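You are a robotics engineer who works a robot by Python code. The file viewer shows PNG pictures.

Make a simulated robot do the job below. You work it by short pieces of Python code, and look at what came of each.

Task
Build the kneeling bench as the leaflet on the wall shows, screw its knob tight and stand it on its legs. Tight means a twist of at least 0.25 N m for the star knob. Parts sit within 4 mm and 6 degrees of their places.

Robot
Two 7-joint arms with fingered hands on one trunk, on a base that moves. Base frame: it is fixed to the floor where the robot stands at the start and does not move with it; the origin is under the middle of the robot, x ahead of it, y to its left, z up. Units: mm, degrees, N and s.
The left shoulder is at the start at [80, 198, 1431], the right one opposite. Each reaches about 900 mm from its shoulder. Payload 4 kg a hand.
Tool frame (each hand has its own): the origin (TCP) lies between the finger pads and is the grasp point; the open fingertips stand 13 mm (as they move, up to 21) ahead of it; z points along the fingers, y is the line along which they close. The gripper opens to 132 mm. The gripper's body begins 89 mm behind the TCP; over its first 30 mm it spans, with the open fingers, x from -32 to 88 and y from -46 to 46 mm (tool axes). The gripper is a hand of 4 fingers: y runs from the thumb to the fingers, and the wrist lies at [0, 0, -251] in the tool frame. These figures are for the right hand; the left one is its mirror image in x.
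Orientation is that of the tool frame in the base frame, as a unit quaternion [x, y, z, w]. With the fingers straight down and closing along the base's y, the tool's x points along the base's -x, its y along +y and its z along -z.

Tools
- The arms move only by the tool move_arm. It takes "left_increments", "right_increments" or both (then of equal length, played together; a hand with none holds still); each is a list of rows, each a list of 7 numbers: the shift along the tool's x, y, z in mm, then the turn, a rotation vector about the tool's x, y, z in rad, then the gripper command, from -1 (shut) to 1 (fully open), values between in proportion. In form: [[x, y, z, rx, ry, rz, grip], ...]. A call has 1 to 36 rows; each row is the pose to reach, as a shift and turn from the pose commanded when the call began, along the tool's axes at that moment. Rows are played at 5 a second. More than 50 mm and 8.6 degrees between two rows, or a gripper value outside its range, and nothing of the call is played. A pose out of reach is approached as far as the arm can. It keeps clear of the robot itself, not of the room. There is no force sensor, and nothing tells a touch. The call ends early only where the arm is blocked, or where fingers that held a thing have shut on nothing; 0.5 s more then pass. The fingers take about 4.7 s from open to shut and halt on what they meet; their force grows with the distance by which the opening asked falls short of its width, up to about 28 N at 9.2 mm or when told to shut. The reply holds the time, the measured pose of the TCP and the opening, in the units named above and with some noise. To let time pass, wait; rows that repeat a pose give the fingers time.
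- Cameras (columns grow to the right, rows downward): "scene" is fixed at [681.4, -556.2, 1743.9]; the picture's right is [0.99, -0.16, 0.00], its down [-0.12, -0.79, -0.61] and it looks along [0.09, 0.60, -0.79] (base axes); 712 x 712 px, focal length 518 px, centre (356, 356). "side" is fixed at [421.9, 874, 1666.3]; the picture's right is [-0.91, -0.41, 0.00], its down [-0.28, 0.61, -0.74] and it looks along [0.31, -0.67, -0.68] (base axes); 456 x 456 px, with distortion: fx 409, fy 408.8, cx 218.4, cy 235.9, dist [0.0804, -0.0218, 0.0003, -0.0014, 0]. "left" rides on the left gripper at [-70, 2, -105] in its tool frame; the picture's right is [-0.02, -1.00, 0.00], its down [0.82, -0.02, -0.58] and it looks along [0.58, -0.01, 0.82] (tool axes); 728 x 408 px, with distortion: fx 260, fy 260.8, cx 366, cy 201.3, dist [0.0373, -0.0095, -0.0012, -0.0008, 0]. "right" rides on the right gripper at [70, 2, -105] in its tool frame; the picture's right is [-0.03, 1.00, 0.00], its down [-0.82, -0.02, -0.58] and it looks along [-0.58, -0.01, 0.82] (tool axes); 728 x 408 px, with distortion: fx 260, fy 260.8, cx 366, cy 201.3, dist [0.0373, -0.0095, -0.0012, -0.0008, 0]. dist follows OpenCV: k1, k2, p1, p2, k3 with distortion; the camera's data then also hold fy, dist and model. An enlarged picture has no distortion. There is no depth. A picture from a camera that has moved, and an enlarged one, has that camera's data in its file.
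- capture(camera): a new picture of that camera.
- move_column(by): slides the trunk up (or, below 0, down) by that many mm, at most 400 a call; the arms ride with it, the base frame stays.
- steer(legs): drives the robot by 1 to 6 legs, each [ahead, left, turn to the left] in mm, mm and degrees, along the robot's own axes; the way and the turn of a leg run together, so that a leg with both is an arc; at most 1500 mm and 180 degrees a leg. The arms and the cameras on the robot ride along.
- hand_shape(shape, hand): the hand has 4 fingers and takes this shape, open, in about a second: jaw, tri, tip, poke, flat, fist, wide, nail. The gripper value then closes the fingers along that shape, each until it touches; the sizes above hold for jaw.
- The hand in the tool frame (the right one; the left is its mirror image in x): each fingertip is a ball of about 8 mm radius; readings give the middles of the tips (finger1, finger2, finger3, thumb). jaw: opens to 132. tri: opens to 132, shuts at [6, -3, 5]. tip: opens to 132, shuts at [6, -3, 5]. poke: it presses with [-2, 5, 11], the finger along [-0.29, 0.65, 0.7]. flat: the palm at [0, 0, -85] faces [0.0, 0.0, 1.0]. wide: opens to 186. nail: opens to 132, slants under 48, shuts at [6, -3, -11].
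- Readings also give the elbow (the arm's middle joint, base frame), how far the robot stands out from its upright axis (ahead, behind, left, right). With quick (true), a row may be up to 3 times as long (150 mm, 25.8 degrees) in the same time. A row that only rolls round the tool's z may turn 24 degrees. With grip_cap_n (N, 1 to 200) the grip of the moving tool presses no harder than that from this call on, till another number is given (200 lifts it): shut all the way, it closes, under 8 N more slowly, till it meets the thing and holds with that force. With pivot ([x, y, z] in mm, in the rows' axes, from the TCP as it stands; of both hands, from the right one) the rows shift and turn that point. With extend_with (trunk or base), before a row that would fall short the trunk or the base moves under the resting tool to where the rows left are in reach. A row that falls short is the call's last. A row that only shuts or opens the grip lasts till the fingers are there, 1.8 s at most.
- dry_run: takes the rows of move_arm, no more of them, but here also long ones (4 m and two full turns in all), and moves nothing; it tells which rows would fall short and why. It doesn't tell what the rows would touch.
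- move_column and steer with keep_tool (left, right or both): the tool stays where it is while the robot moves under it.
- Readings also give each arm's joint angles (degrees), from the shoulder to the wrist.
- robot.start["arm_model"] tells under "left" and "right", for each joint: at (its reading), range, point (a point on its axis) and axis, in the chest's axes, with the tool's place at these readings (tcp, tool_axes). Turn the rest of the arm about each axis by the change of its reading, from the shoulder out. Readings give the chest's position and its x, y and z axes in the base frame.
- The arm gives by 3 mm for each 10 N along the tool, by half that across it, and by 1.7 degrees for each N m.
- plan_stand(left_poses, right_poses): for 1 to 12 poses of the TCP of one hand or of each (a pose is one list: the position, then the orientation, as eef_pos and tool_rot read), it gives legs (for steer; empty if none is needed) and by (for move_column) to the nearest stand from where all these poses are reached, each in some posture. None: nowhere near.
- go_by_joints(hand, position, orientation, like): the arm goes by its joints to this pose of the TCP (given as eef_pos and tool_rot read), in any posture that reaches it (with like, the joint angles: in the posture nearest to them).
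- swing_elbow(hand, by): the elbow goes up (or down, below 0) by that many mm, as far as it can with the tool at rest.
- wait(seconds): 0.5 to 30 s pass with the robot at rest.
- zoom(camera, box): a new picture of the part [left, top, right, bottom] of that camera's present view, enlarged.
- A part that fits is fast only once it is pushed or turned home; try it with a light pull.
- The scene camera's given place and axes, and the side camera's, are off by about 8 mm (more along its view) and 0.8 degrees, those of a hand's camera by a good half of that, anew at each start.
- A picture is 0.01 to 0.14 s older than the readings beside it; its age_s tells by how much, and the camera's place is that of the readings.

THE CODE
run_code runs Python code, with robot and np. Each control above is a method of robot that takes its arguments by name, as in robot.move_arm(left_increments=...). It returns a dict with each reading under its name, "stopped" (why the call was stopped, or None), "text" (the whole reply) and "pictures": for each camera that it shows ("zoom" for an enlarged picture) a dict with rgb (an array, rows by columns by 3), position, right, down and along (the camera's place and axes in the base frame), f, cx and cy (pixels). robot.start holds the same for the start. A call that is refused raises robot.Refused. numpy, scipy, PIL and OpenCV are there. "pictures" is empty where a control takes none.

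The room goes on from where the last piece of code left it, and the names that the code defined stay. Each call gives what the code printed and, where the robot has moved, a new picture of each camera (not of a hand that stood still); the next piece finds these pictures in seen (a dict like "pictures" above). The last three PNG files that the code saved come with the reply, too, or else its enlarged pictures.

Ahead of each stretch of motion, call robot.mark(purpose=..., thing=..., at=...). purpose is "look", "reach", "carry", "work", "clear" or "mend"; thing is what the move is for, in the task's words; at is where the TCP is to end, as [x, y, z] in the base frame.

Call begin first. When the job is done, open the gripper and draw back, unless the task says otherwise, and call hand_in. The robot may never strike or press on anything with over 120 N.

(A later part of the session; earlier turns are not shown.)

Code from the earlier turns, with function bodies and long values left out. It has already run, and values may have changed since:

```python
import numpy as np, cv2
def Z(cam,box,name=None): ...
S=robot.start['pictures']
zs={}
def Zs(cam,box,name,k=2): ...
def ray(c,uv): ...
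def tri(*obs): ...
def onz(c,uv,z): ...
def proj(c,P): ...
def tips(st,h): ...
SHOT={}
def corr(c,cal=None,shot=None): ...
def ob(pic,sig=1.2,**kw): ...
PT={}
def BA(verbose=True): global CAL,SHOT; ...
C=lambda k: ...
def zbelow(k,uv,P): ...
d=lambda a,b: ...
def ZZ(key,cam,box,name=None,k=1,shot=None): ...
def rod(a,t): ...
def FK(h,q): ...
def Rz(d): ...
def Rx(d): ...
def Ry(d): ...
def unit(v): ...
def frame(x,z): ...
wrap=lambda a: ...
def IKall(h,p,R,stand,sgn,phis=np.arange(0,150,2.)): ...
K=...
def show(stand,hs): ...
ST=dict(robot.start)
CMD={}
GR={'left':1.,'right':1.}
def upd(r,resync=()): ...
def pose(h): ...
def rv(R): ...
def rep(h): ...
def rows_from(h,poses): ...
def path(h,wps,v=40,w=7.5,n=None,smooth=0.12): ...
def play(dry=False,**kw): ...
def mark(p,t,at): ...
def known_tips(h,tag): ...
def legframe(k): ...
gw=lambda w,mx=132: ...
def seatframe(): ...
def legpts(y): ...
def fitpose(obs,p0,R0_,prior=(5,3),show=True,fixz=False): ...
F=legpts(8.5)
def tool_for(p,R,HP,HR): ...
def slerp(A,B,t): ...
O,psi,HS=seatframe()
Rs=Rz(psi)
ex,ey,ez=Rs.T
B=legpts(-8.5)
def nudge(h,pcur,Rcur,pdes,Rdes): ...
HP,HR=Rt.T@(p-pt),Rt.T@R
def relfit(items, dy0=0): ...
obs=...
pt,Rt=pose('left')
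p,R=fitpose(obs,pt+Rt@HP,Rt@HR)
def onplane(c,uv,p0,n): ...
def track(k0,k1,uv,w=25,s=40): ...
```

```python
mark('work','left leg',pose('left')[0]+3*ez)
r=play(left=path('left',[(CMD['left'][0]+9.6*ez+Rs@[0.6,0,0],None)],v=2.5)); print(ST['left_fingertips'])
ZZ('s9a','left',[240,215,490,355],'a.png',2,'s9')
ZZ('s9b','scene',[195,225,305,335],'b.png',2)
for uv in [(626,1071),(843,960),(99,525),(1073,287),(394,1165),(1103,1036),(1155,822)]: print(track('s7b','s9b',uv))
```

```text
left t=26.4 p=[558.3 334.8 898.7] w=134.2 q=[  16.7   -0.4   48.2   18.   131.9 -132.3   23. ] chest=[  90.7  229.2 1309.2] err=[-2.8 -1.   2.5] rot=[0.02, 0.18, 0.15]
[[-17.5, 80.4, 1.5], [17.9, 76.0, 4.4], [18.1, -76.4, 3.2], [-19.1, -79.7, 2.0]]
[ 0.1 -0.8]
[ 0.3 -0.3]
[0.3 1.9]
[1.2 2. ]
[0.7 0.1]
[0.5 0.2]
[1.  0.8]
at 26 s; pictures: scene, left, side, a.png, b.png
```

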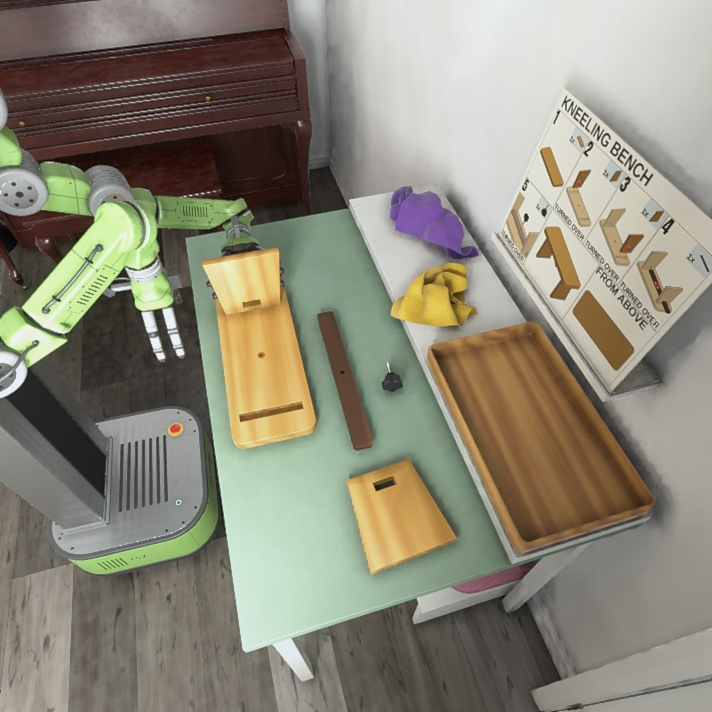

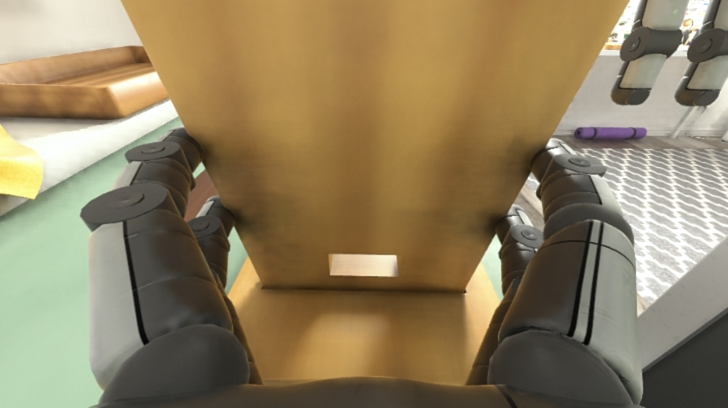

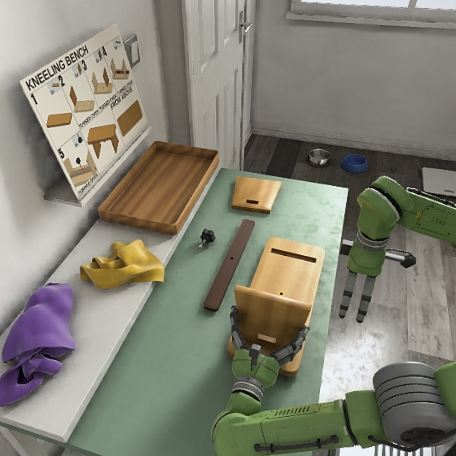

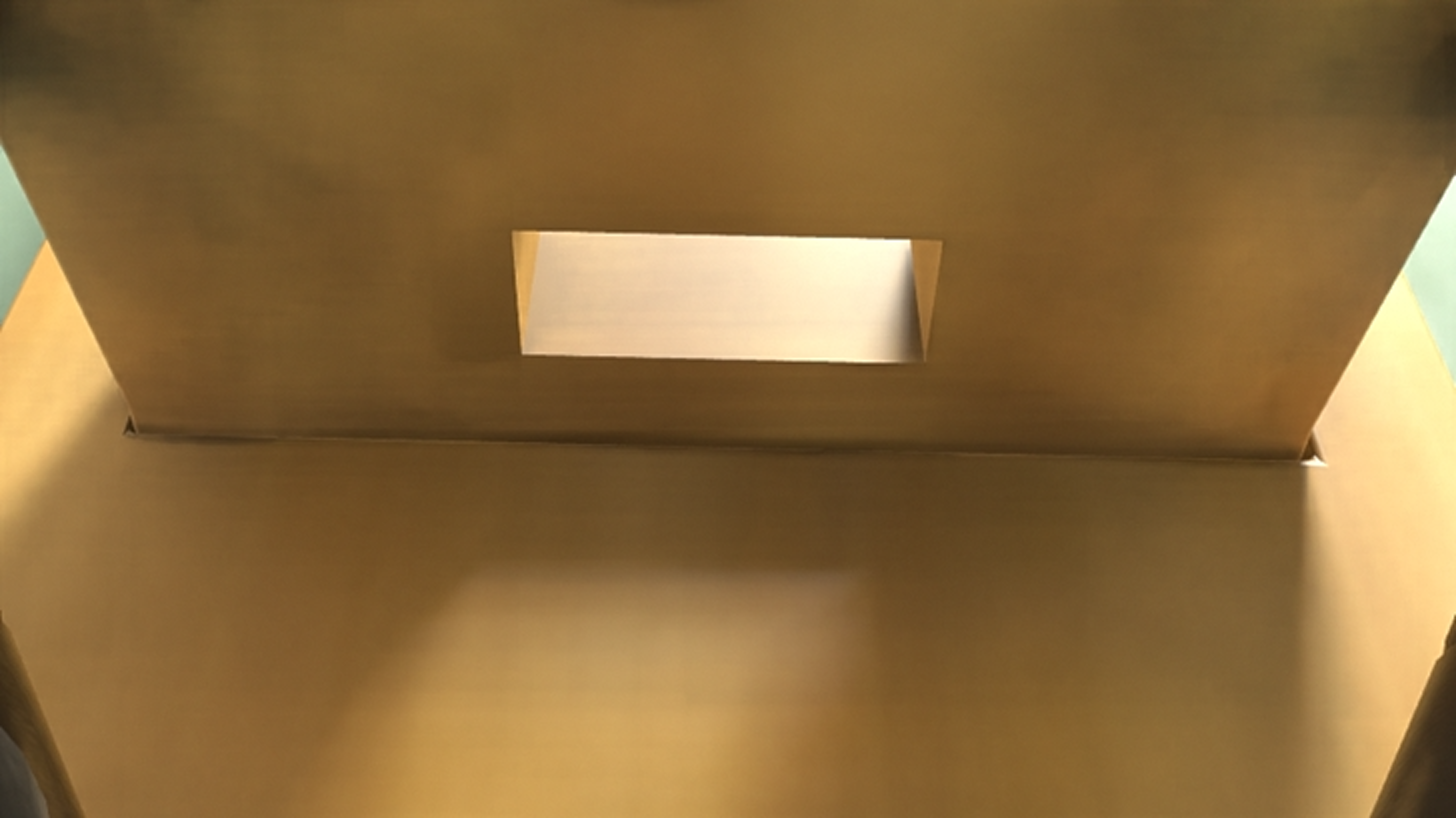

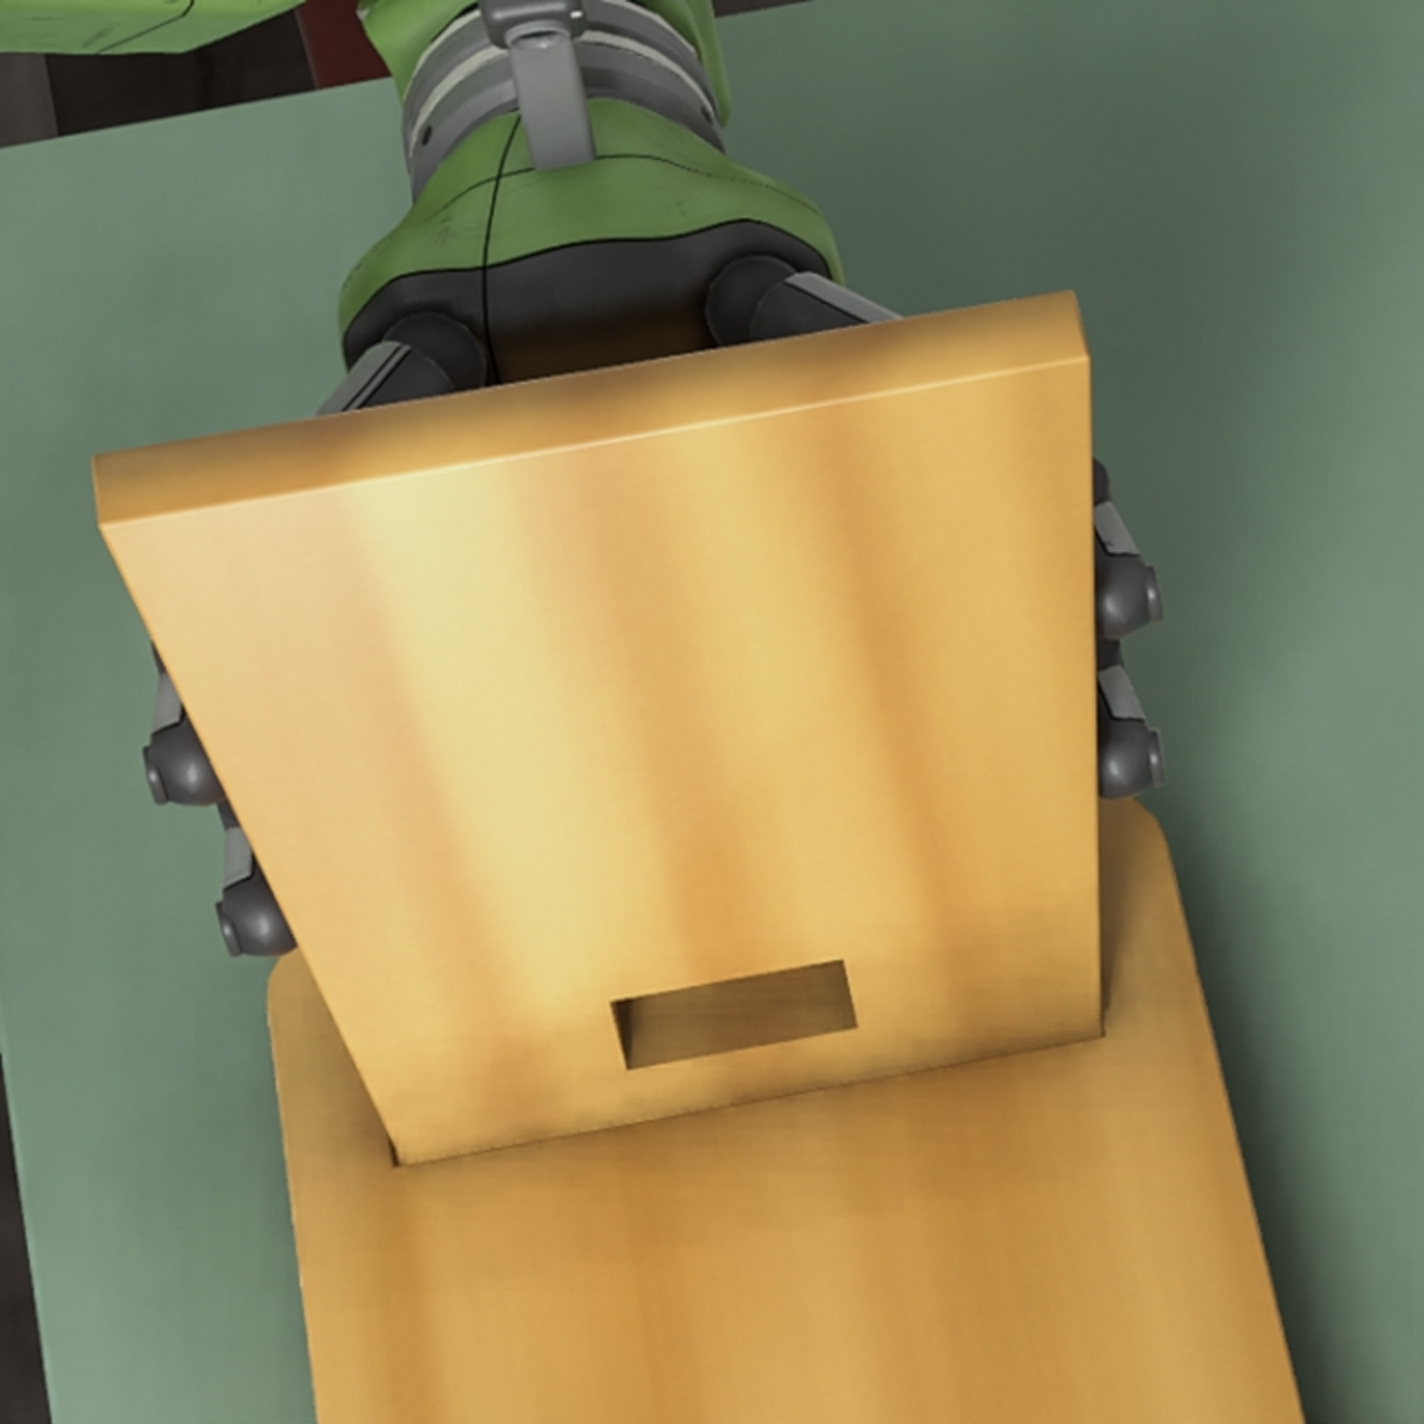

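```python
r=play(left=path('left',[(CMD['left'][0]+3*ez,None)],v=1.5))
ZZ('s10a','left',[240,215,490,355],'a.png',2,'s10')
ZZ('s10b','scene',[195,225,305,335],None,2)
for uv in [(626,1071),(843,960),(99,525),(1073,287),(394,1165),(1103,1036),(1155,822)]: print(track('s7b','s10b',uv))
```

```text
left t=27.2 p=[558.9 333.8 900. ] w=134.2 q=[  16.7   -1.2   49.2   18.3  132.1 -132.4   23.6] chest=[  90.6  229.2 1309.4] err=[-2.2 -2.   0.8] rot=[0.03, 0.07, 0.04]
[ -4.9 -13.5]
[ -4.3 -13.6]
[ -7.3 -12.8]
[ -3.8 -13.5]
[-0.2  0. ]
[-0.6 -0.2]
[0.9 0.9]
at 27 s; pictures: scene, left, side, a.png
```

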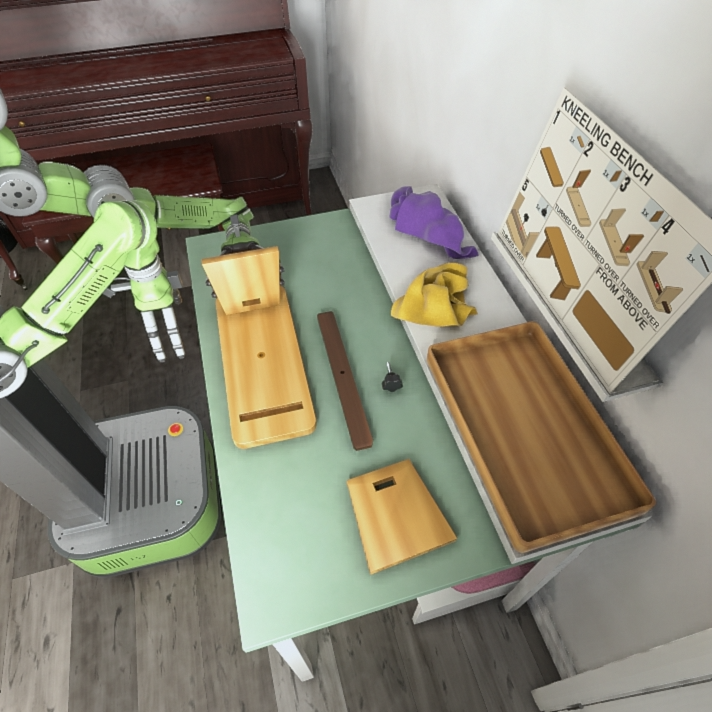

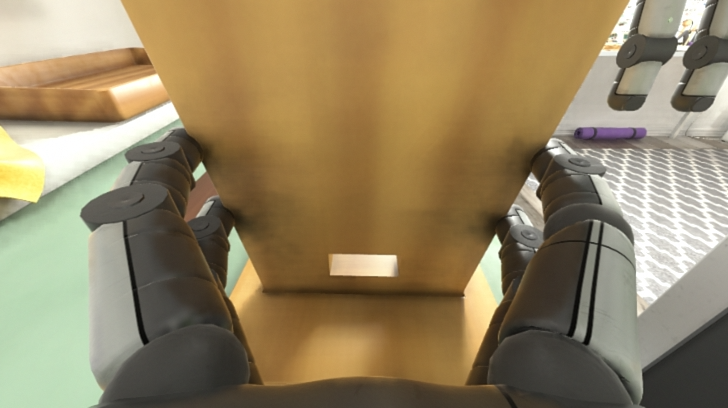

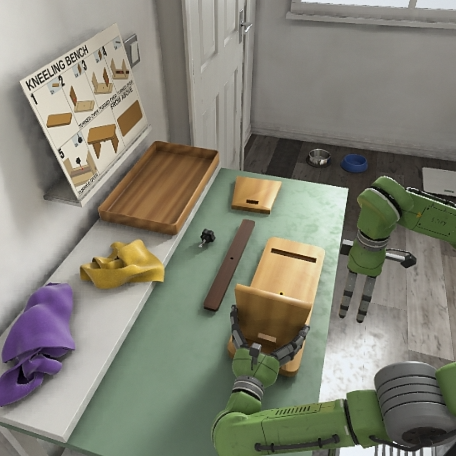

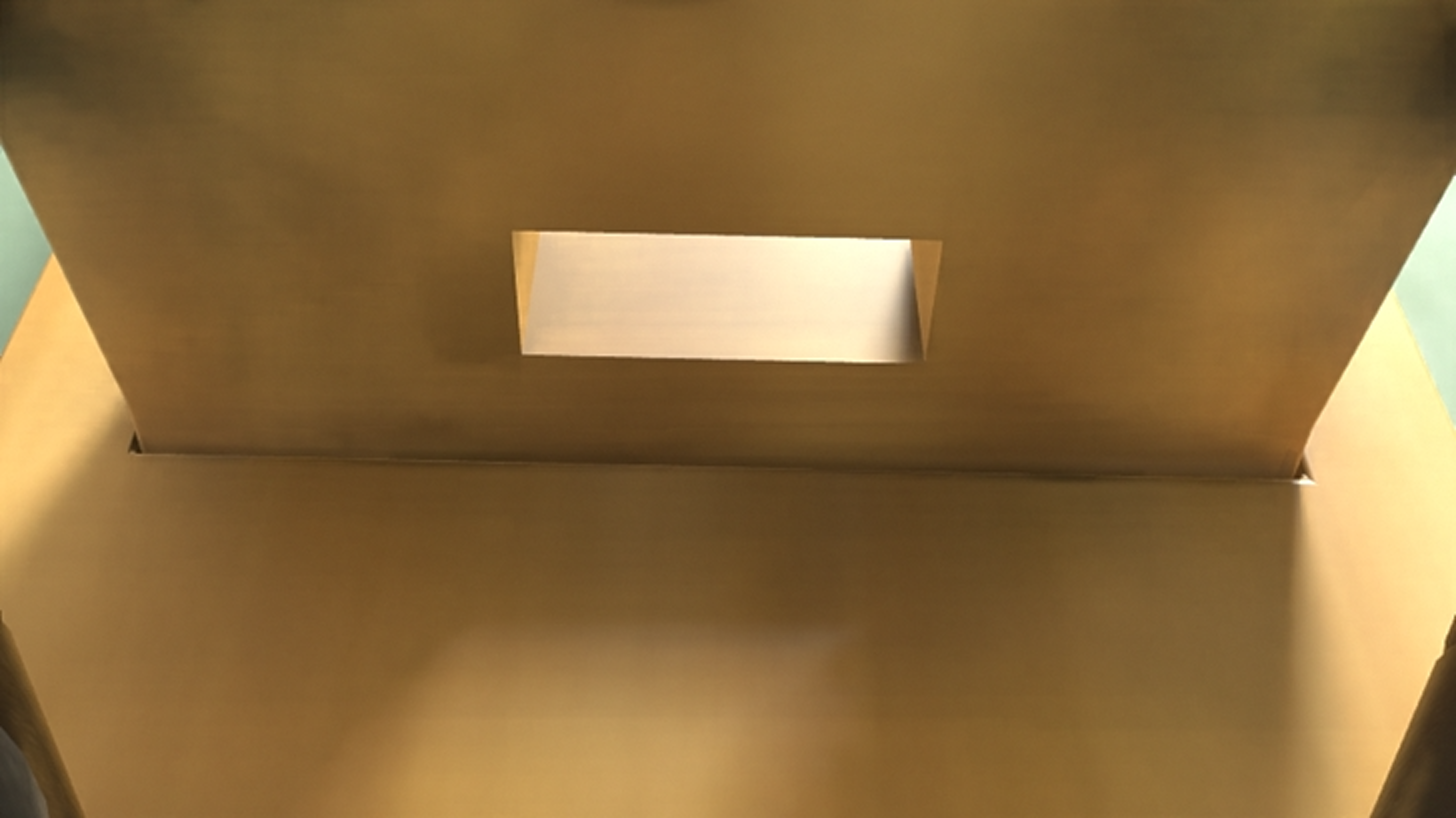

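```python
mark('work','left leg',CMD['left'][0]-4*ez)
r=play(left=path('left',[(CMD['left'][0]-5*ez+0.4*ey,None)],v=2))
def Tst(s): return np.array([s[0],s[1],0.]),Rz(s[2])
def between(p,R,sA,sB):
    a,RA=Tst(sA); b,RB=Tst(sB); return b+RB@RA.T@(np.array(p)-a),RB@RA.T@R
sB=(90,229.3,5,1309); sA=(140,-30,25,1309)
pk,Rk=between([585,200,1035],frame(ey,[0.22,-0.1,-1]),sA,sB); print(pk)
mark('clear','left leg',pk)
r=play(left=[(CMD['left'][0],CMD['left'][1],gw(170,186))])
ZZ('s11b','scene',[195,225,305,335],'a.png',2)
for uv in [(626,1071),(843,960),(99,525),(1073,287),(394,1165),(1103,1036)]: print(track('s7b','s11b',uv))
def handballs(h,w):
    s=1 if h=='right' else -1; L=[]
    for x in (-18,18):
        for sy in (-1,1):
            for t in (0,.33,.66,1): L.append([x,sy*((w/2+8)*(1-t)+30*t+ (8 if 0<t<1 else 0)),5-94*t-(10 if w>150 and t==0 else 0),10 if t==0 else 13])
    L+=[[0,0,-115,48],[0,0,-170,42],[0,0,-215,48],[0,0,-251,55],[72*s,0,-108,22],[-42*s,0,-125,20]]
    return np.array(L,float)
def boxd(P,c,R,hs): q=np.abs((P-c)@R)-hs; return np.linalg.norm(np.maximum(q,0),axis=1)+np.minimum(q.max(1),0)
def clear(h,P,boxes,mx=132):
    out=[]
    for p,R,g in P:
        Hb=handballs(h,(g+1)/2*mx); X=p+Hb[:,:3]@R.T
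        out.append(int(min((boxd(X,*b)-Hb[:,3]).min() for b in boxes)))
    return out
legbox=lambda s:(O+s*HS*ey+80*ez,Rs,np.array([82,8.7,81]))
p0,R0c=CMD['left']
P=path('left',[(p0+25*ey+5*ez,R0c,None,16),(p0+42*ey+95*ez,slerp(R0c,Rk,0.4)),(p0+15*ey+135*ez+10*ex,slerp(R0c,Rk,0.7)),(pk,Rk)])
print(clear('left',P,[legbox(1)],186))
r=play(dry=True,left=P)
K['right']=[k for k in K['right'] if k[0] in('pick camwide','place camup','bar pick','bar start','bar end','knob 50','knob top','screw','knob ins')]
K['left']=[k for k in K['left'] if k[0] in('bar','bar2')]
show(sA,[('left',-1),('right',-1)])
```

```text
left t=28.4 p=[559.  334.3 897.3] w=134.2 q=[  16.7    0.1   47.7   17.8  131.9 -132.3   22.8] chest=[  90.5  228.7 1309.1] err=[-2.  -1.8  3.1] rot=[-0.03, 0.12, 0.1]
[ 586.8  293.2 1035. ]
left t=29.9 p=[558.8 333.8 896.8] w=169.5 q=[  16.7    0.    47.6   17.8  131.9 -132.2   22.6] chest=[  90.7  228.6 1309. ] err=[-2.2 -2.3  2.6] rot=[-0.03, 0.12, 0.1]
[ 1.8 -1. ]
[ 1.7 -0.8]
[ 2.1 -1.2]
[2.1 0.1]
[ 1.2 -1.6]
[ 1.8 -0.5]
[4, 17, 24, 25, 24, 31, 38, 38, 37, 34, 30, 27, 24, 25]
14 rows: every row is in reach
left fingertips at the last pose, as now bent (base frame): [[668.0, 253.0, 1066.0], [677.0, 287.0, 1061.0], [501.0, 333.0, 1022.0], [491.0, 299.0, 1027.0]]
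(140, -30, 25, 1309)
left -1 bar             15 [ -29   -8   91    3   33 -104   42] [ -29   21    1   92   63 -151   72]
left -1 bar2            15 [ -17  -10   93    4   33 -104   30] [ -17   17    6   90   63 -151   60]
right -1 pick camwide    11 [  30   13   66    4   30  -98 -166] [  30   27    7   68   45 -128 -151]
right -1 place camup     14 [  33  -28   84    2  128 -127   12] [  33   -4    3   85  136 -130   41]
right -1 bar pick        12 [   7    6   73    2   30  -98 -137] [   7   22   10   72   48 -131 -119]
right -1 bar start       13 [  47  -41   92   45   40 -118 -167] [  47    3    4  113   90 -180 -117]
right -1 bar end         13 [   2  -48   93   51   40 -118 -122] [   2   -4   11  113   90 -180  -72]
right -1 knob top        6 [   2   59   12    4   26  -88 -137] [   2   56   -1   29   31 -101 -131]
right -1 screw           15 [ -27   -9   93    8   37 -112   -7] [ -27   24   -1   97   90 -180   46]
right -1 knob 50         7 [ 18  39  29   4  67 -85  18] [ 18  41   4  39  69 -97  31]
right -1 knob ins        13 [ -49  -46   93   39  -26  -79 -173] [ -49   -5    8  107  -12 -101  178]
at 30 s; pictures: scene, left, side, a.png
```

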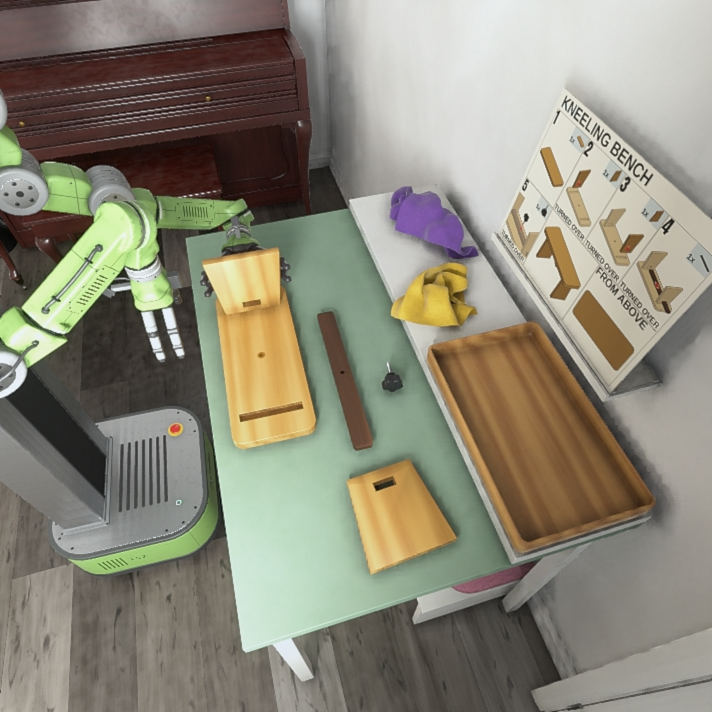

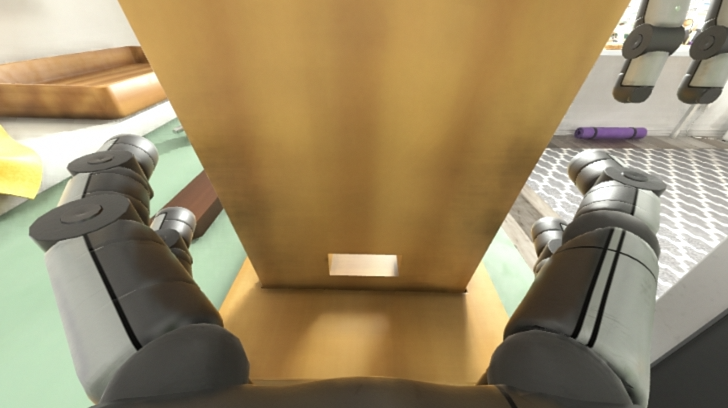

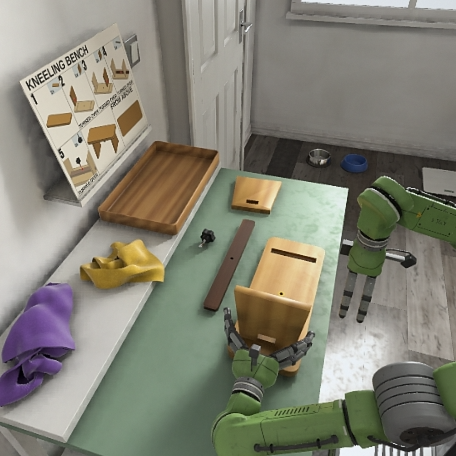

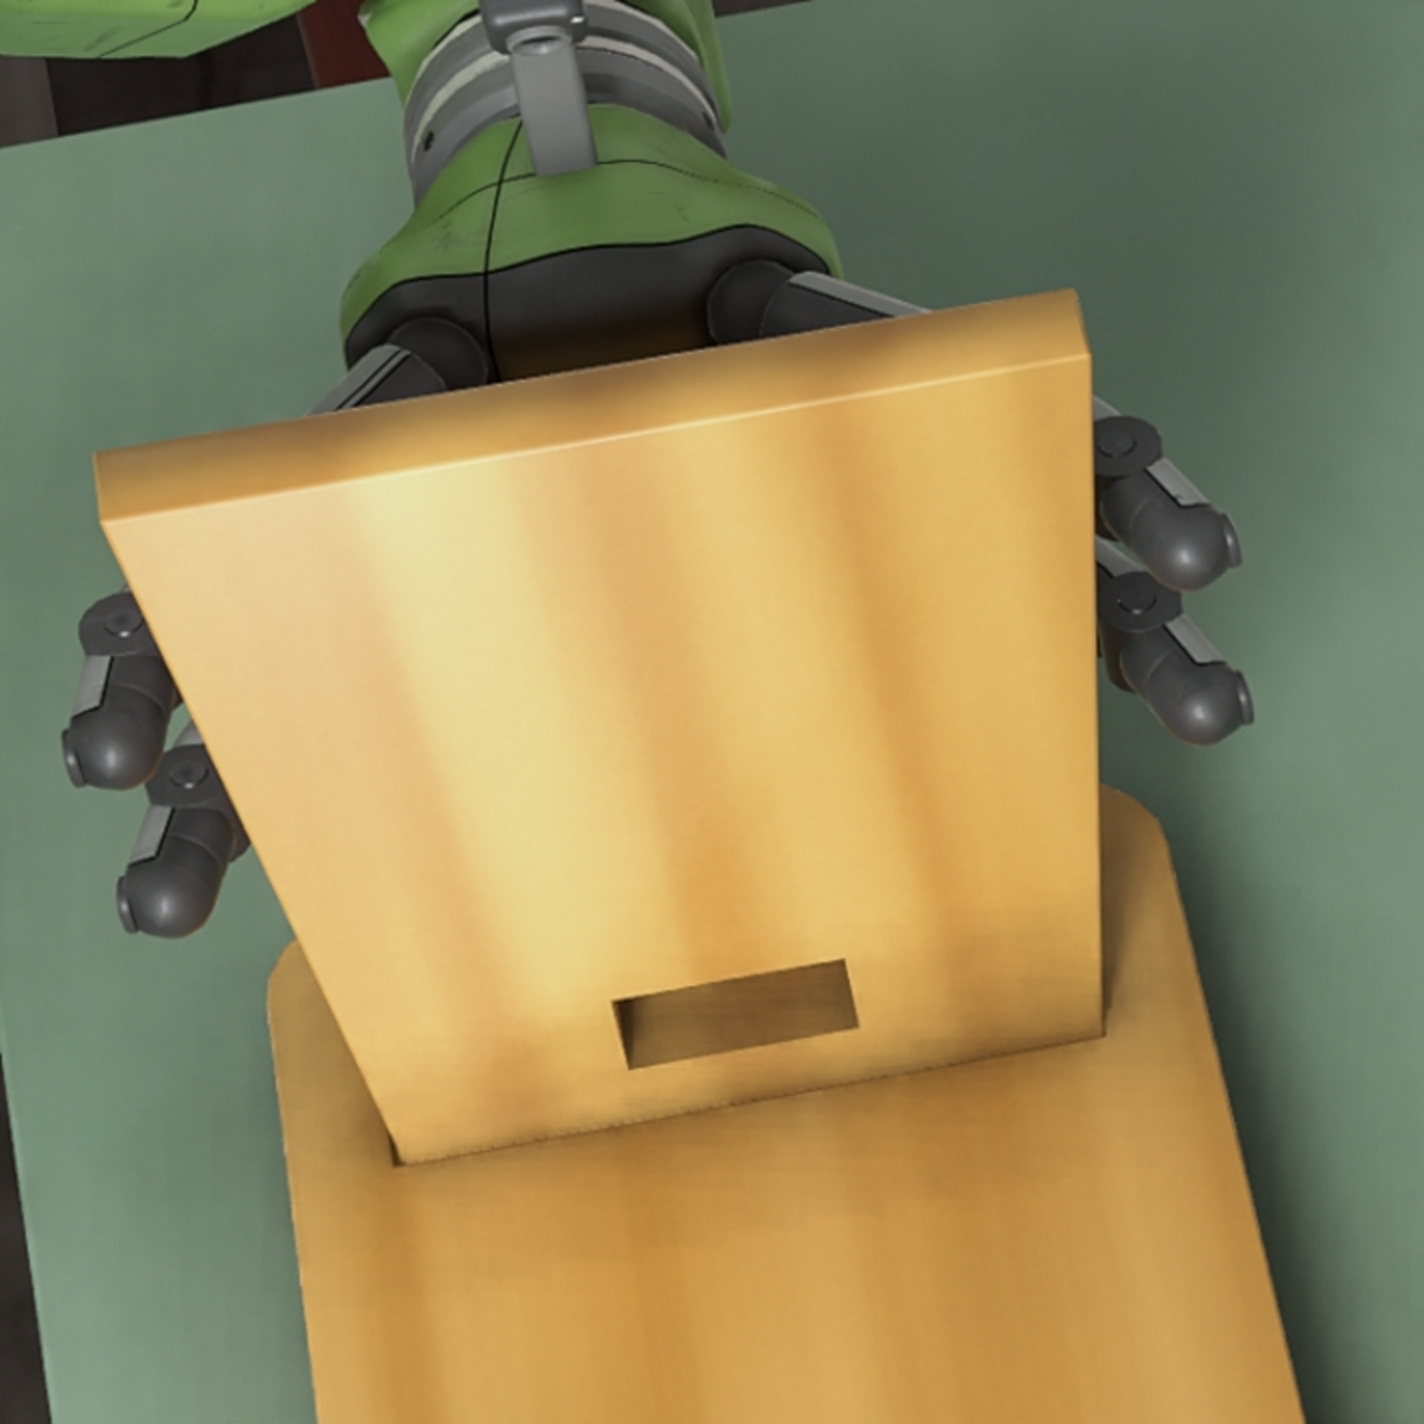

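```python
r=play(left=P); print(tips(ST,'left'),ST['left_elbow'])
def leg_to(s):
    x,y,hd=ST['robot x, y, heading']; th=s[2]-hd; d=Rz(-hd-th/2)@np.array([s[0]-x,s[1]-y,0])/np.sinc(np.radians(th/2)/np.pi)
    return [float(d[0]),float(d[1]),float(th)]
nR,aR=legframe('r'); print(nR,aR)
n_=(PT['r2']+PT['r3'])/2; w_=(PT['r1']+PT['r4'])/2; print(unit(n_-w_).tolist(),aR.tolist())
gR=nR-82*aR; sA=(145,-35,25,1309)
if not r['stopped'] and tips(ST,'left')[:,2].min()>1010:
    mark('reach','right leg',[gR[0],gR[1],813])
    r=upd(robot.steer(legs=[leg_to(sA)]),('left','right'))
    r=upd(robot.hand_shape(shape='wide',hand='right'),('left','right')); GR['right']=1; print(r['text'])
```

```text
left t=33.2 p=[ 583.8  290.8 1037.5] w=168.7 q=[ -19.2  -13.1   87.7   51.1   69.9 -150.5   64.8] chest=[  90.3  229.2 1305.8] err=[-3.  -2.4  2.5] rot=[-0.24, 0.33, -0.38]
[[ 666.1  251.6 1065.5]
 [ 675.5  286.2 1061.1]
 [ 499.3  332.8 1024.4]
 [ 489.7  297.6 1027.6]] [281.1, 399.8, 1133.0]
[ 781.7 -130.8  818.6] [-0.2  1.   0. ]
[-0.19562252672859834, 0.9806792680935409, -1.2955150543358059e-05] [-0.19578492352095597, 0.9806468598439978, 0.0]
clock: 36.2
left_eef_pos: [587.6, 194.6, 1036.6]
left_tool_rot: [0.673, 0.73, 0.036, 0.112]
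left_gripper_width: 168.7
left_shape: wide
left_fingertips: [[-17.7, 93.4, -7.3], [18.4, 92.7, -7.4], [18.0, -93.2, -8.0], [-18.6, -92.8, -6.7]]
left_joint angles: [-19.3, -13.1, 87.5, 51.3, 69.8, -150.6, 64.9]
left_elbow: [263.2, 193.6, 1132.9]
right_eef_pos: [453.7, 39.4, 937.7]
right_tool_rot: [-0.218, 0.976, 0.0, -0.001]
right_gripper_width: 185.9
right_shape: wide
right_fingertips: [[18.0, 102.3, -12.0], [-17.4, 102.9, -11.4], [-17.7, -102.5, -12.0], [18.1, -100.8, -13.9]]
right_joint angles: [-29.9, -55.2, 85.4, 86.7, 109.8, 159.6, 49.7]
right_elbow: [289.2, -197.3, 1081.7]
trunk travel left (down, up): [-716.0, 124.0]
robot x, y, heading: [143.0, -34.1, 25.0]
stands out: [604.0, 275.0, 284.0, 345.0]
chest position: [145.7, -35.2, 1306.6]
chest axes: [[0.9055, 0.4244, -0.0014], [-0.4244, 0.9055, 0.0003], [0.0014, 0.0003, 1.0]]
at 36 s; pictures: scene, right, left, side
```

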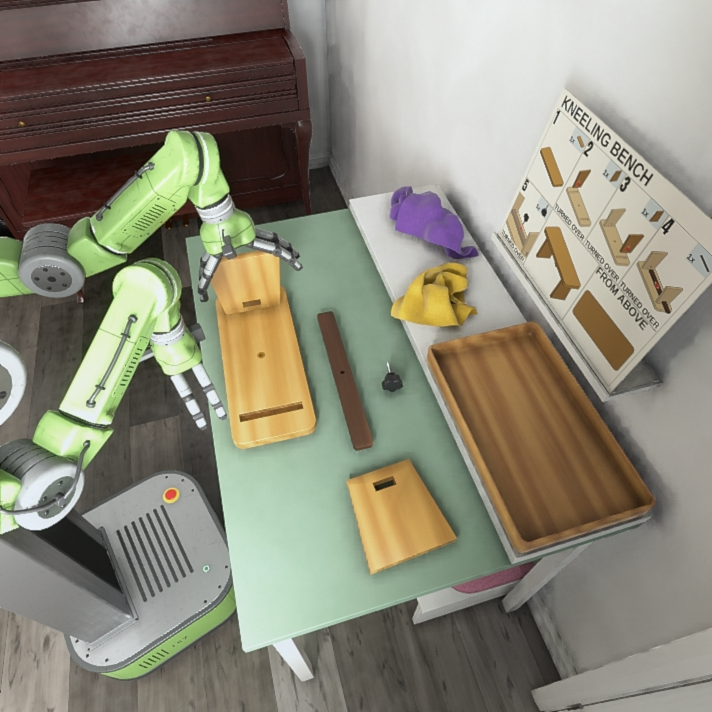

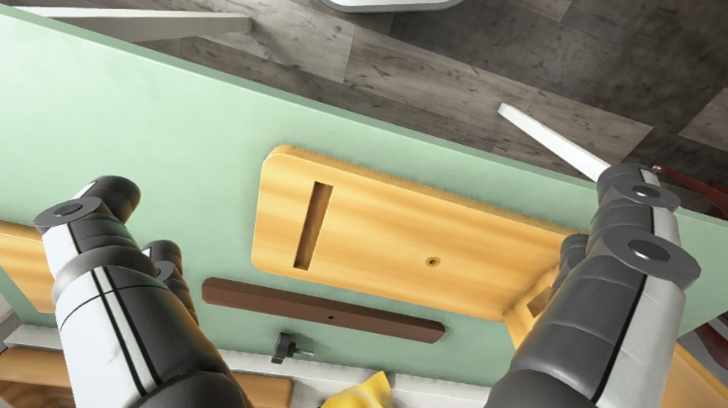

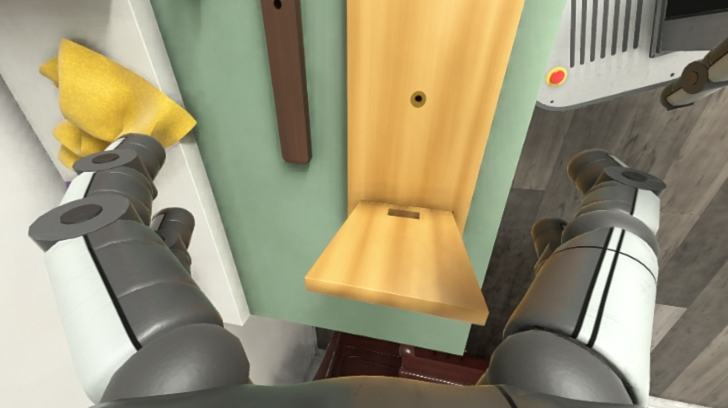

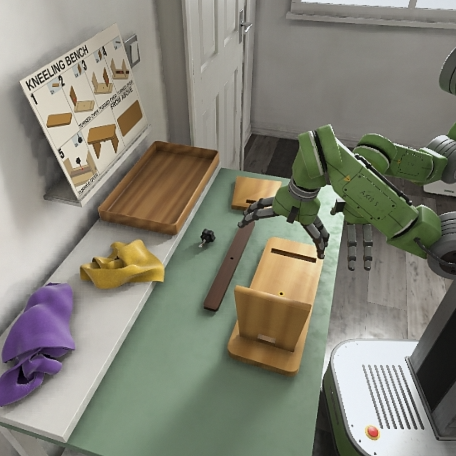

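```python
def stand(): x,y,h=ST['robot x, y, heading']; return (x,y,h,1431-ST['trunk travel left (down, up)'][1]+2)
def FKw(h,q,s=None):
    s=s or stand(); p,R,P,A=FK(h,q); Rb=Rz(s[2]); o=np.array([s[0],s[1],s[3]]); return o+Rb@p,Rb@R,P@Rb.T+o
RpR=frame(-aR,-ez); preR=np.array([gR[0],gR[1],890])
o=IKall('right',preR,RpR,stand(),-1); print(o[0],o[-1])
q0=np.array(ST['right_joint angles']); q1=o[len(o)//2+1]; print(q1)
a=pose('right')[0]
for t in np.linspace(0,1,11):
    p,R,_=FKw('right',q0+(q1-q0)*t); Hb=handballs('right',186); X=p+Hb[:,:3]@R.T
    u=np.clip((p-a)@(preR-a)/np.sum((preR-a)**2),0,1)
    print(round(t,1),p,R[:,2],round((X[:,2]-Hb[:,3]).min()),round(np.linalg.norm(p-a-u*(preR-a))))
ZZ('s12a','right',[270,165,470,280],'a.png',2,'s12r')
ZZ('s12b','left',[260,0,500,230],'b.png',2,'s12l')
print([(n,proj(C('s12a'),PT[n])[0]) for n in ['ins','Rfi','Rfo','Rbi','Rbo']])
print([(n,proj(C('s12b'),PT[n])[0]) for n in ['ins','bh']])
print('leaflet',tri((corr(S['scene']),(566,89)),(corr(S['side']),(20,81))),tri((corr(S['scene']),(611,394)),(corr(S['side']),(146,123))))
```

```text
[  28.6    8.3   77.5    6.2   36.7 -112.3 -158.2] [  28.6   26.1   12.8   75.2   62.8 -151.1 -132.1]
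[  28.6   11.7   48.3   46.1   50.  -134.5 -144.9]
0.0 [451.4  37.8 941.1] [ 0.  0. -1.] 936 4
0.1 [602.2 -10.9 959.9] [ 0.5 -0.2 -0.9] 903 61
0.2 [ 722.2  -48.2 1033.6] [ 0.8 -0.3 -0.5] 939 153
0.3 [ 800.5  -53.  1129.2] [ 1.  -0.3 -0.1] 1039 262
0.4 [ 843.2  -18.7 1206.8] [ 1.  -0.1  0.2] 1090 357
0.5 [ 865.6   40.1 1234.1] [0.9 0.2 0.4] 1083 411
0.6 [ 879.9   92.3 1198.4] [0.8 0.5 0.3] 1079 416
0.7 [ 888.   103.5 1111.1] [ 0.7  0.7 -0.1] 1020 371
0.8 [ 882.1   52.2 1004.4] [ 0.5  0.7 -0.5] 968 282
0.9 [852.5 -60.6 919.1] [ 0.3  0.4 -0.9] 886 156
1.0 [ 798.  -211.4  890. ] [ 0.  0. -1.] 885 0
[('ins', array([1170.6,  685.2])), ('Rfi', array([465.6, 149.2])), ('Rfo', array([327.9, 112.2])), ('Rbi', array([281.4, 750.7])), ('Rbo', array([173.2, 727.9]))]
[('ins', array([867. , 347.8])), ('bh', array([362.6,  16.4]))]
leaflet (array([1159. ,  268.1, 1318.3]), [0.1, 0.1]) (array([1162. , -151.8, 1026.3]), [4.0, 4.0])
at 36 s; pictures: a.png, b.png
```

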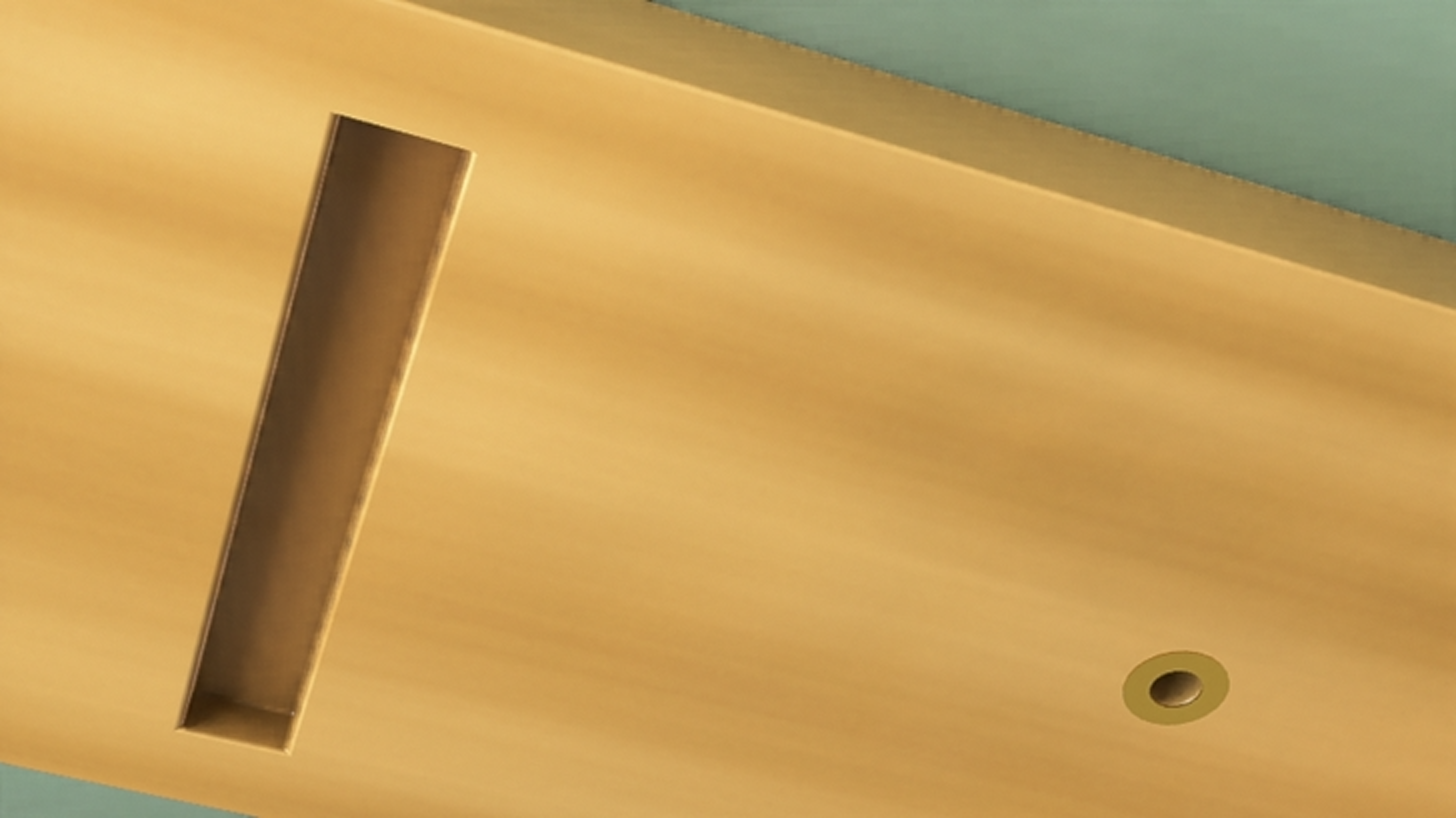

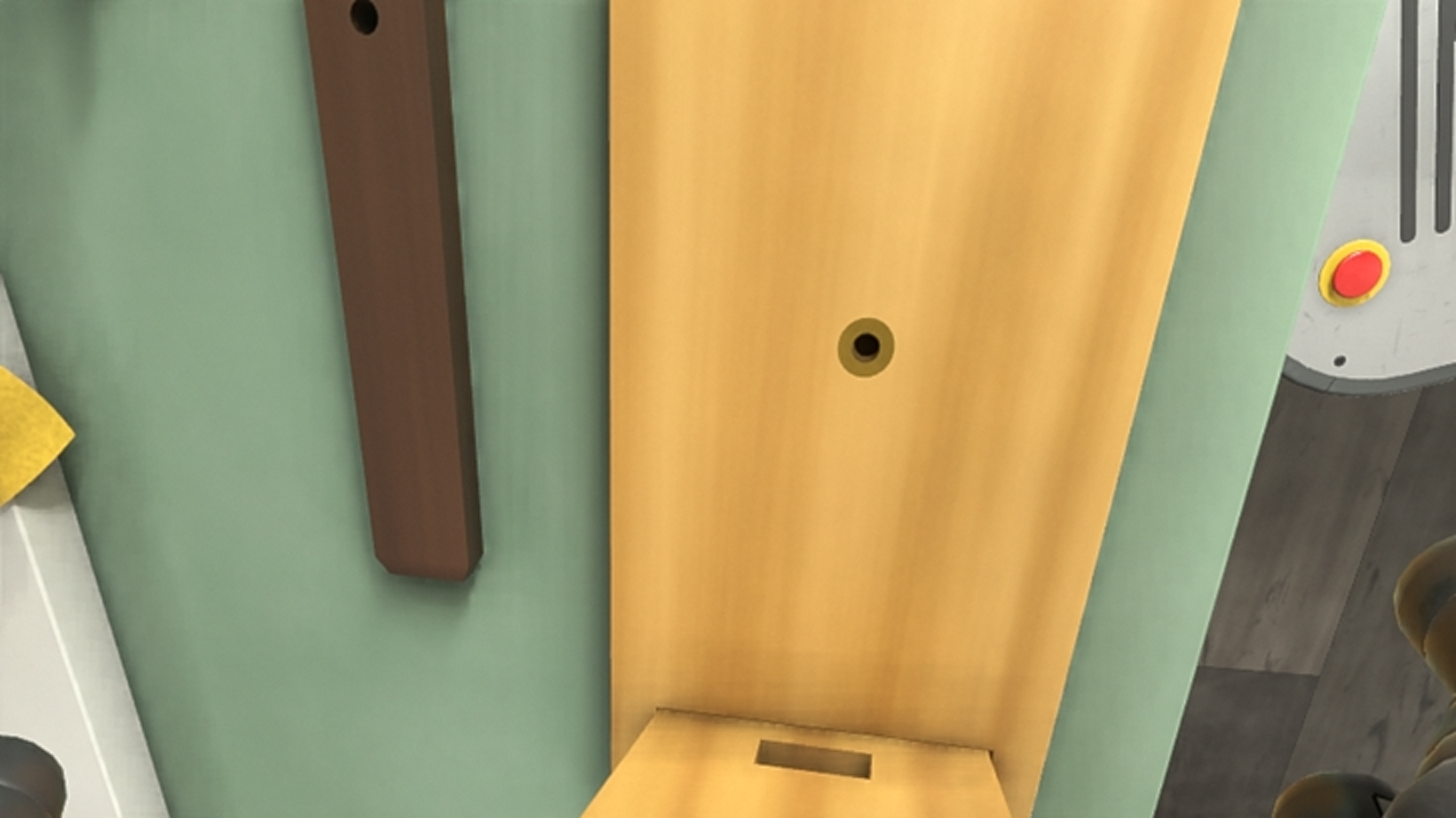

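```python
ob('s12a',2,ins=(1176,688),Rfi=(474.5,152),Rfo=(333,113),Rbi=(290,753),Rbo=(177,729.5))
ob('s12b',1.5,ins=(866,347),bh=(364,16))
BA(); O,psi,HS=seatframe(); Rs=Rz(psi); ex,ey,ez=Rs.T; print(O,psi,HS,SHOT['s12r'],SHOT['s12l'])
nR,aR=legframe('r'); gR=nR-82*aR; TZ=nR[2]-17.2; print(gR,TZ)
RpR=frame(-aR,-ez); preR=np.array([gR[0],gR[1],866])
o=IKall('right',preR,RpR,stand(),-1); q1=o[len(o)//2+1]
qv=np.array([24,-42,70,62,75,-35,-75.])
for qa,qb in((q0,qv),(qv,q1)):
    a=FKw('right',qa)[0]; b=FKw('right',qb)[0]
    for t in np.linspace(0,1,6):
        p,R,J=FKw('right',qa+(qb-qa)*t); Hb=handballs('right',186); X=p+Hb[:,:3]@R.T
        u=np.clip((p-a)@(b-a)/np.sum((b-a)**2),0,1)
        print(round(t,1),p,R[:,2],round((X[:,2]-Hb[:,3]).min()),round(np.linalg.norm(p-a-u*(b-a))),J[3],J[5])
```

```text
cost 23.740600242933017 156
scene [-3.97, -2.94, 7.97, -0.04, -0.33, 0.14]
side [-2.45, -4.14, 3.93, -0.21, -0.59, 0.16]
left [0.14, 1.75, 1.15, -0.08, -0.05, -0.28]
right [0.04, -5.75, -2.06, 0.38, -0.3, -0.16]
sd ins [0.6 0.5 0.6]
[572.8 178.1 822.8] 5.369828693223409 149.96122871448623 [-0.2 -0.1  0.   0.  -0.1  0. ] [ 0.   0.1 -0.  -0.   0.  -0. ]
[ 797.5 -211.1  818.6] 801.3741197259255
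0.0 [451.4  37.8 941.1] [ 0.  0. -1.] 936 0 [ 285.5 -198.3 1086.3] [ 451.3   37.7 1192.4]
0.2 [630.8 -60.9 957.8] [ 0.5 -0.3 -0.8] 890 51 [ 284.8 -193.1 1079.2] [ 498.1   13.8 1157.8]
0.4 [ 750.4 -127.5 1037.4] [ 0.8 -0.4 -0.3] 945 114 [ 285.8 -188.2 1072.2] [ 539.1  -21.6 1122.7]
0.6 [ 815.3 -126.  1099.2] [ 1.  -0.2  0. ] 1031 151 [ 288.3 -184.2 1065.6] [ 571.4  -66.5 1087.3]
0.8 [ 840.1  -82.1 1077.5] [1.  0.1 0.1] 974 117 [ 292.  -181.3 1059.2] [ 592.8 -118.6 1052. ]
1.0 [816.9 -55.5 966. ] [ 0.9  0.5 -0.2] 857 0 [ 296.5 -180.  1053. ] [ 601.6 -174.7 1017.1]
0.0 [816.9 -55.5 966. ] [ 0.9  0.5 -0.2] 857 0 [ 296.5 -180.  1053. ] [ 601.6 -174.7 1017.1]
0.2 [820.3 -31.5 928.1] [ 0.7  0.6 -0.4] 839 45 [ 334.9 -180.  1047.3] [ 641.3 -179.5 1024.2]
0.4 [818.2 -36.7 887.9] [ 0.5  0.6 -0.6] 835 76 [ 374.8 -181.1 1047.8] [ 681.9 -185.6 1037.5]
0.6 [813.  -71.9 856.9] [ 0.4  0.5 -0.8] 840 83 [ 415.1 -183.6 1054.9] [ 722.3 -193.  1057.5]
0.8 [ 806.  -133.   846.6] [ 0.2  0.3 -0.9] 824 59 [ 454.6 -187.3 1068.7] [ 761.2 -201.7 1084.2]
1.0 [ 797.8 -211.3  866. ] [ 0.  0. -1.] 861 0 [ 492.1 -192.2 1089. ] [ 797.5 -211.5 1117.3]
at 36 s; pictures: none, as the robot has not moved
```

```python
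from scipy.optimize import minimize
preR=np.array([gR[0],gR[1],875])
o=IKall('right',preR,RpR,stand(),-1); q1=o[len(o)//2+1]
def ev(qv,pr=False):
    dev=0;low=0
    for k,(qa,qb) in enumerate(((q0,qv),(qv,q1))):
        a=FKw('right',qa)[0]; b=FKw('right',qb)[0]
        for t in np.linspace(0,1,6):
            p,R,J=FKw('right',qa+(qb-qa)*t); X=p+Hb[:,:3]@R.T
            u=np.clip((p-a)@(b-a)/np.sum((b-a)**2),0,1); zz=(X[:,2]-Hb[:,3]).min(); d_=np.linalg.norm(p-a-u*(b-a))
            dev=max(dev,d_)
            if not(k==1 and t==1): low+=max(0,(870 if k==1 and t>.7 else 890)-zz)
            if pr: print(round(t,1),p,R[:,2],round(zz),round(d_),round(X[:,0].max()),round(X[:,1].max()))
    pv=FKw('right',qv)[0]
    return 5*max(0,dev-165)+5*low+np.linalg.norm(pv-FKw('right',q0)[0])+np.linalg.norm(pv-preR)+1.0*np.sum(np.abs(qv-q0)+np.abs(qv-q1))
mk=lambda x:np.array([x[0],x[1],min(x[2],90),x[3],x[4],-15,x[5]])
s=minimize(lambda x:ev(mk(x)),[15,-44,72,66,80,-55],method='Nelder-Mead',options=dict(maxfev=700))
qv=mk(s.x); print(qv,q1); ev(qv,True)
```

```text
[ 23.1 -46.7  68.9  75.7 120.9 -15.  -39.2] [  28.6   11.5   46.9   45.6   47.6 -131.  -147.2]
0.0 [451.4  37.8 941.1] [ 0.  0. -1.] 936 0 510 137
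0.2 [598.2 -29.7 941.2] [ 0.4 -0.2 -0.9] 890 66 676 45
0.4 [715.3 -86.8 982.6] [ 0.7 -0.2 -0.6] 895 82 779 -16
0.6 [ 791.3 -120.4 1042. ] [ 0.9 -0.2 -0.3] 947 63 821 -48
0.8 [ 823.9 -126.8 1093.8] [ 1. -0.  0.] 1030 29 821 -25
1.0 [ 817.1 -112.5 1118. ] [0.9 0.2 0.2] 1004 0 833 -14
0.0 [ 817.1 -112.5 1118. ] [0.9 0.2 0.2] 1004 0 833 -14
0.2 [ 826.6  -36.9 1105. ] [0.8 0.6 0.2] 995 77 837 12
0.4 [ 828.3    9.8 1038.7] [ 0.6  0.8 -0.1] 931 144 867 51
0.6 [825.3  -3.9 949.2] [ 0.4  0.7 -0.5] 890 165 901 61
0.8 [816.  -84.9 881.2] [ 0.2  0.5 -0.9] 859 116 914 -37
1.0 [ 797.8 -211.3  875. ] [ 0.  0. -1.] 870 0 900 -170
at 36 s; pictures: none, as the robot has not moved
```

```python
ta=tri((corr(S['scene']),(429,349)),(corr(S['side']),(175,226))); tb=tri((corr(S['scene']),(521,550)),(corr(S['side']),(218,152))); print(ta,tb)
print('shelf',tri((corr(S['scene']),(349,199)),(corr(S['side']),(66,439))))
preR=np.array([gR[0],gR[1],895])
o=IKall('right',preR,RpR,stand(),-1); q1=o[len(o)//2]; print(q1)
qv[4]=108
for t in np.linspace(0.5,1,6):
    p,R,J=FKw('right',qv+(q1-qv)*t); X=p+Hb[:,:3]@R.T; i=X[:,0].argmax(); print(t,p,X[i],X[X[:,2].argmin()])
ev(qv,True)
```

```text
(array([931.7, 101.5, 869. ]), [0.3, 0.3]) (array([ 986.4, -328.3,  866.1]), [4.2, 4.2])
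shelf (array([843.5, 696.6, 830.2]), [3.9, 3.9])
[  28.6    9.5   56.2   38.3   47.6 -131.  -147.2]
0.5 [834.9  -0.7 982.6] [891.3 -73.6 937.4] [866.7 -67.9 911.7]
0.6 [831.6 -17.9 945.1] [905.8 -87.3 930.1] [884.  -95.3 902.6]
0.7 [826.3 -50.  913.5] [ 914.8 -101.3  922.5] [ 898.  -122.   898.3]
0.8 [818.9 -95.2 892.4] [ 916.6 -118.3  913.8] [718.7 -76.2 879.8]
0.9 [ 809.3 -150.3  885.3] [ 909.7 -141.7  905.1] [ 707.7 -161.1  875.3]
1.0 [ 797.8 -211.3  895. ] [ 900.3 -209.1  900.1] [ 702.3 -248.7  899.9]
0.0 [451.4  37.8 941.1] [ 0.  0. -1.] 936 0 510 137
0.2 [603.9 -38.2 945.6] [ 0.4 -0.2 -0.9] 891 63 680 36
0.4 [ 720.4 -103.1  996.5] [ 0.8 -0.3 -0.6] 905 73 781 -25
0.6 [ 792.3 -136.3 1061. ] [ 0.9 -0.3 -0.2] 969 51 822 -58
0.8 [ 822.9 -133.6 1105.3] [ 1.  -0.1  0.1] 1030 26 824 -31
1.0 [ 818.6 -108.  1106.2] [0.9 0.2 0.2] 1004 0 832 -15
0.0 [ 818.6 -108.  1106.2] [0.9 0.2 0.2] 1004 0 832 -15
0.2 [ 832.8  -36.3 1084.3] [0.8 0.6 0.1] 972 76 842 -3
0.4 [ 836.2    1.1 1021.3] [ 0.7  0.7 -0.2] 918 137 873 54
0.6 [831.6 -17.9 945.1] [ 0.5  0.7 -0.6] 893 153 906 53
0.8 [818.9 -95.2 892.4] [ 0.2  0.4 -0.9] 870 107 917 -46
1.0 [ 797.8 -211.3  895. ] [ 0.  0. -1.] 890 0 900 -170
at 36 s; pictures: none, as the robot has not moved
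```

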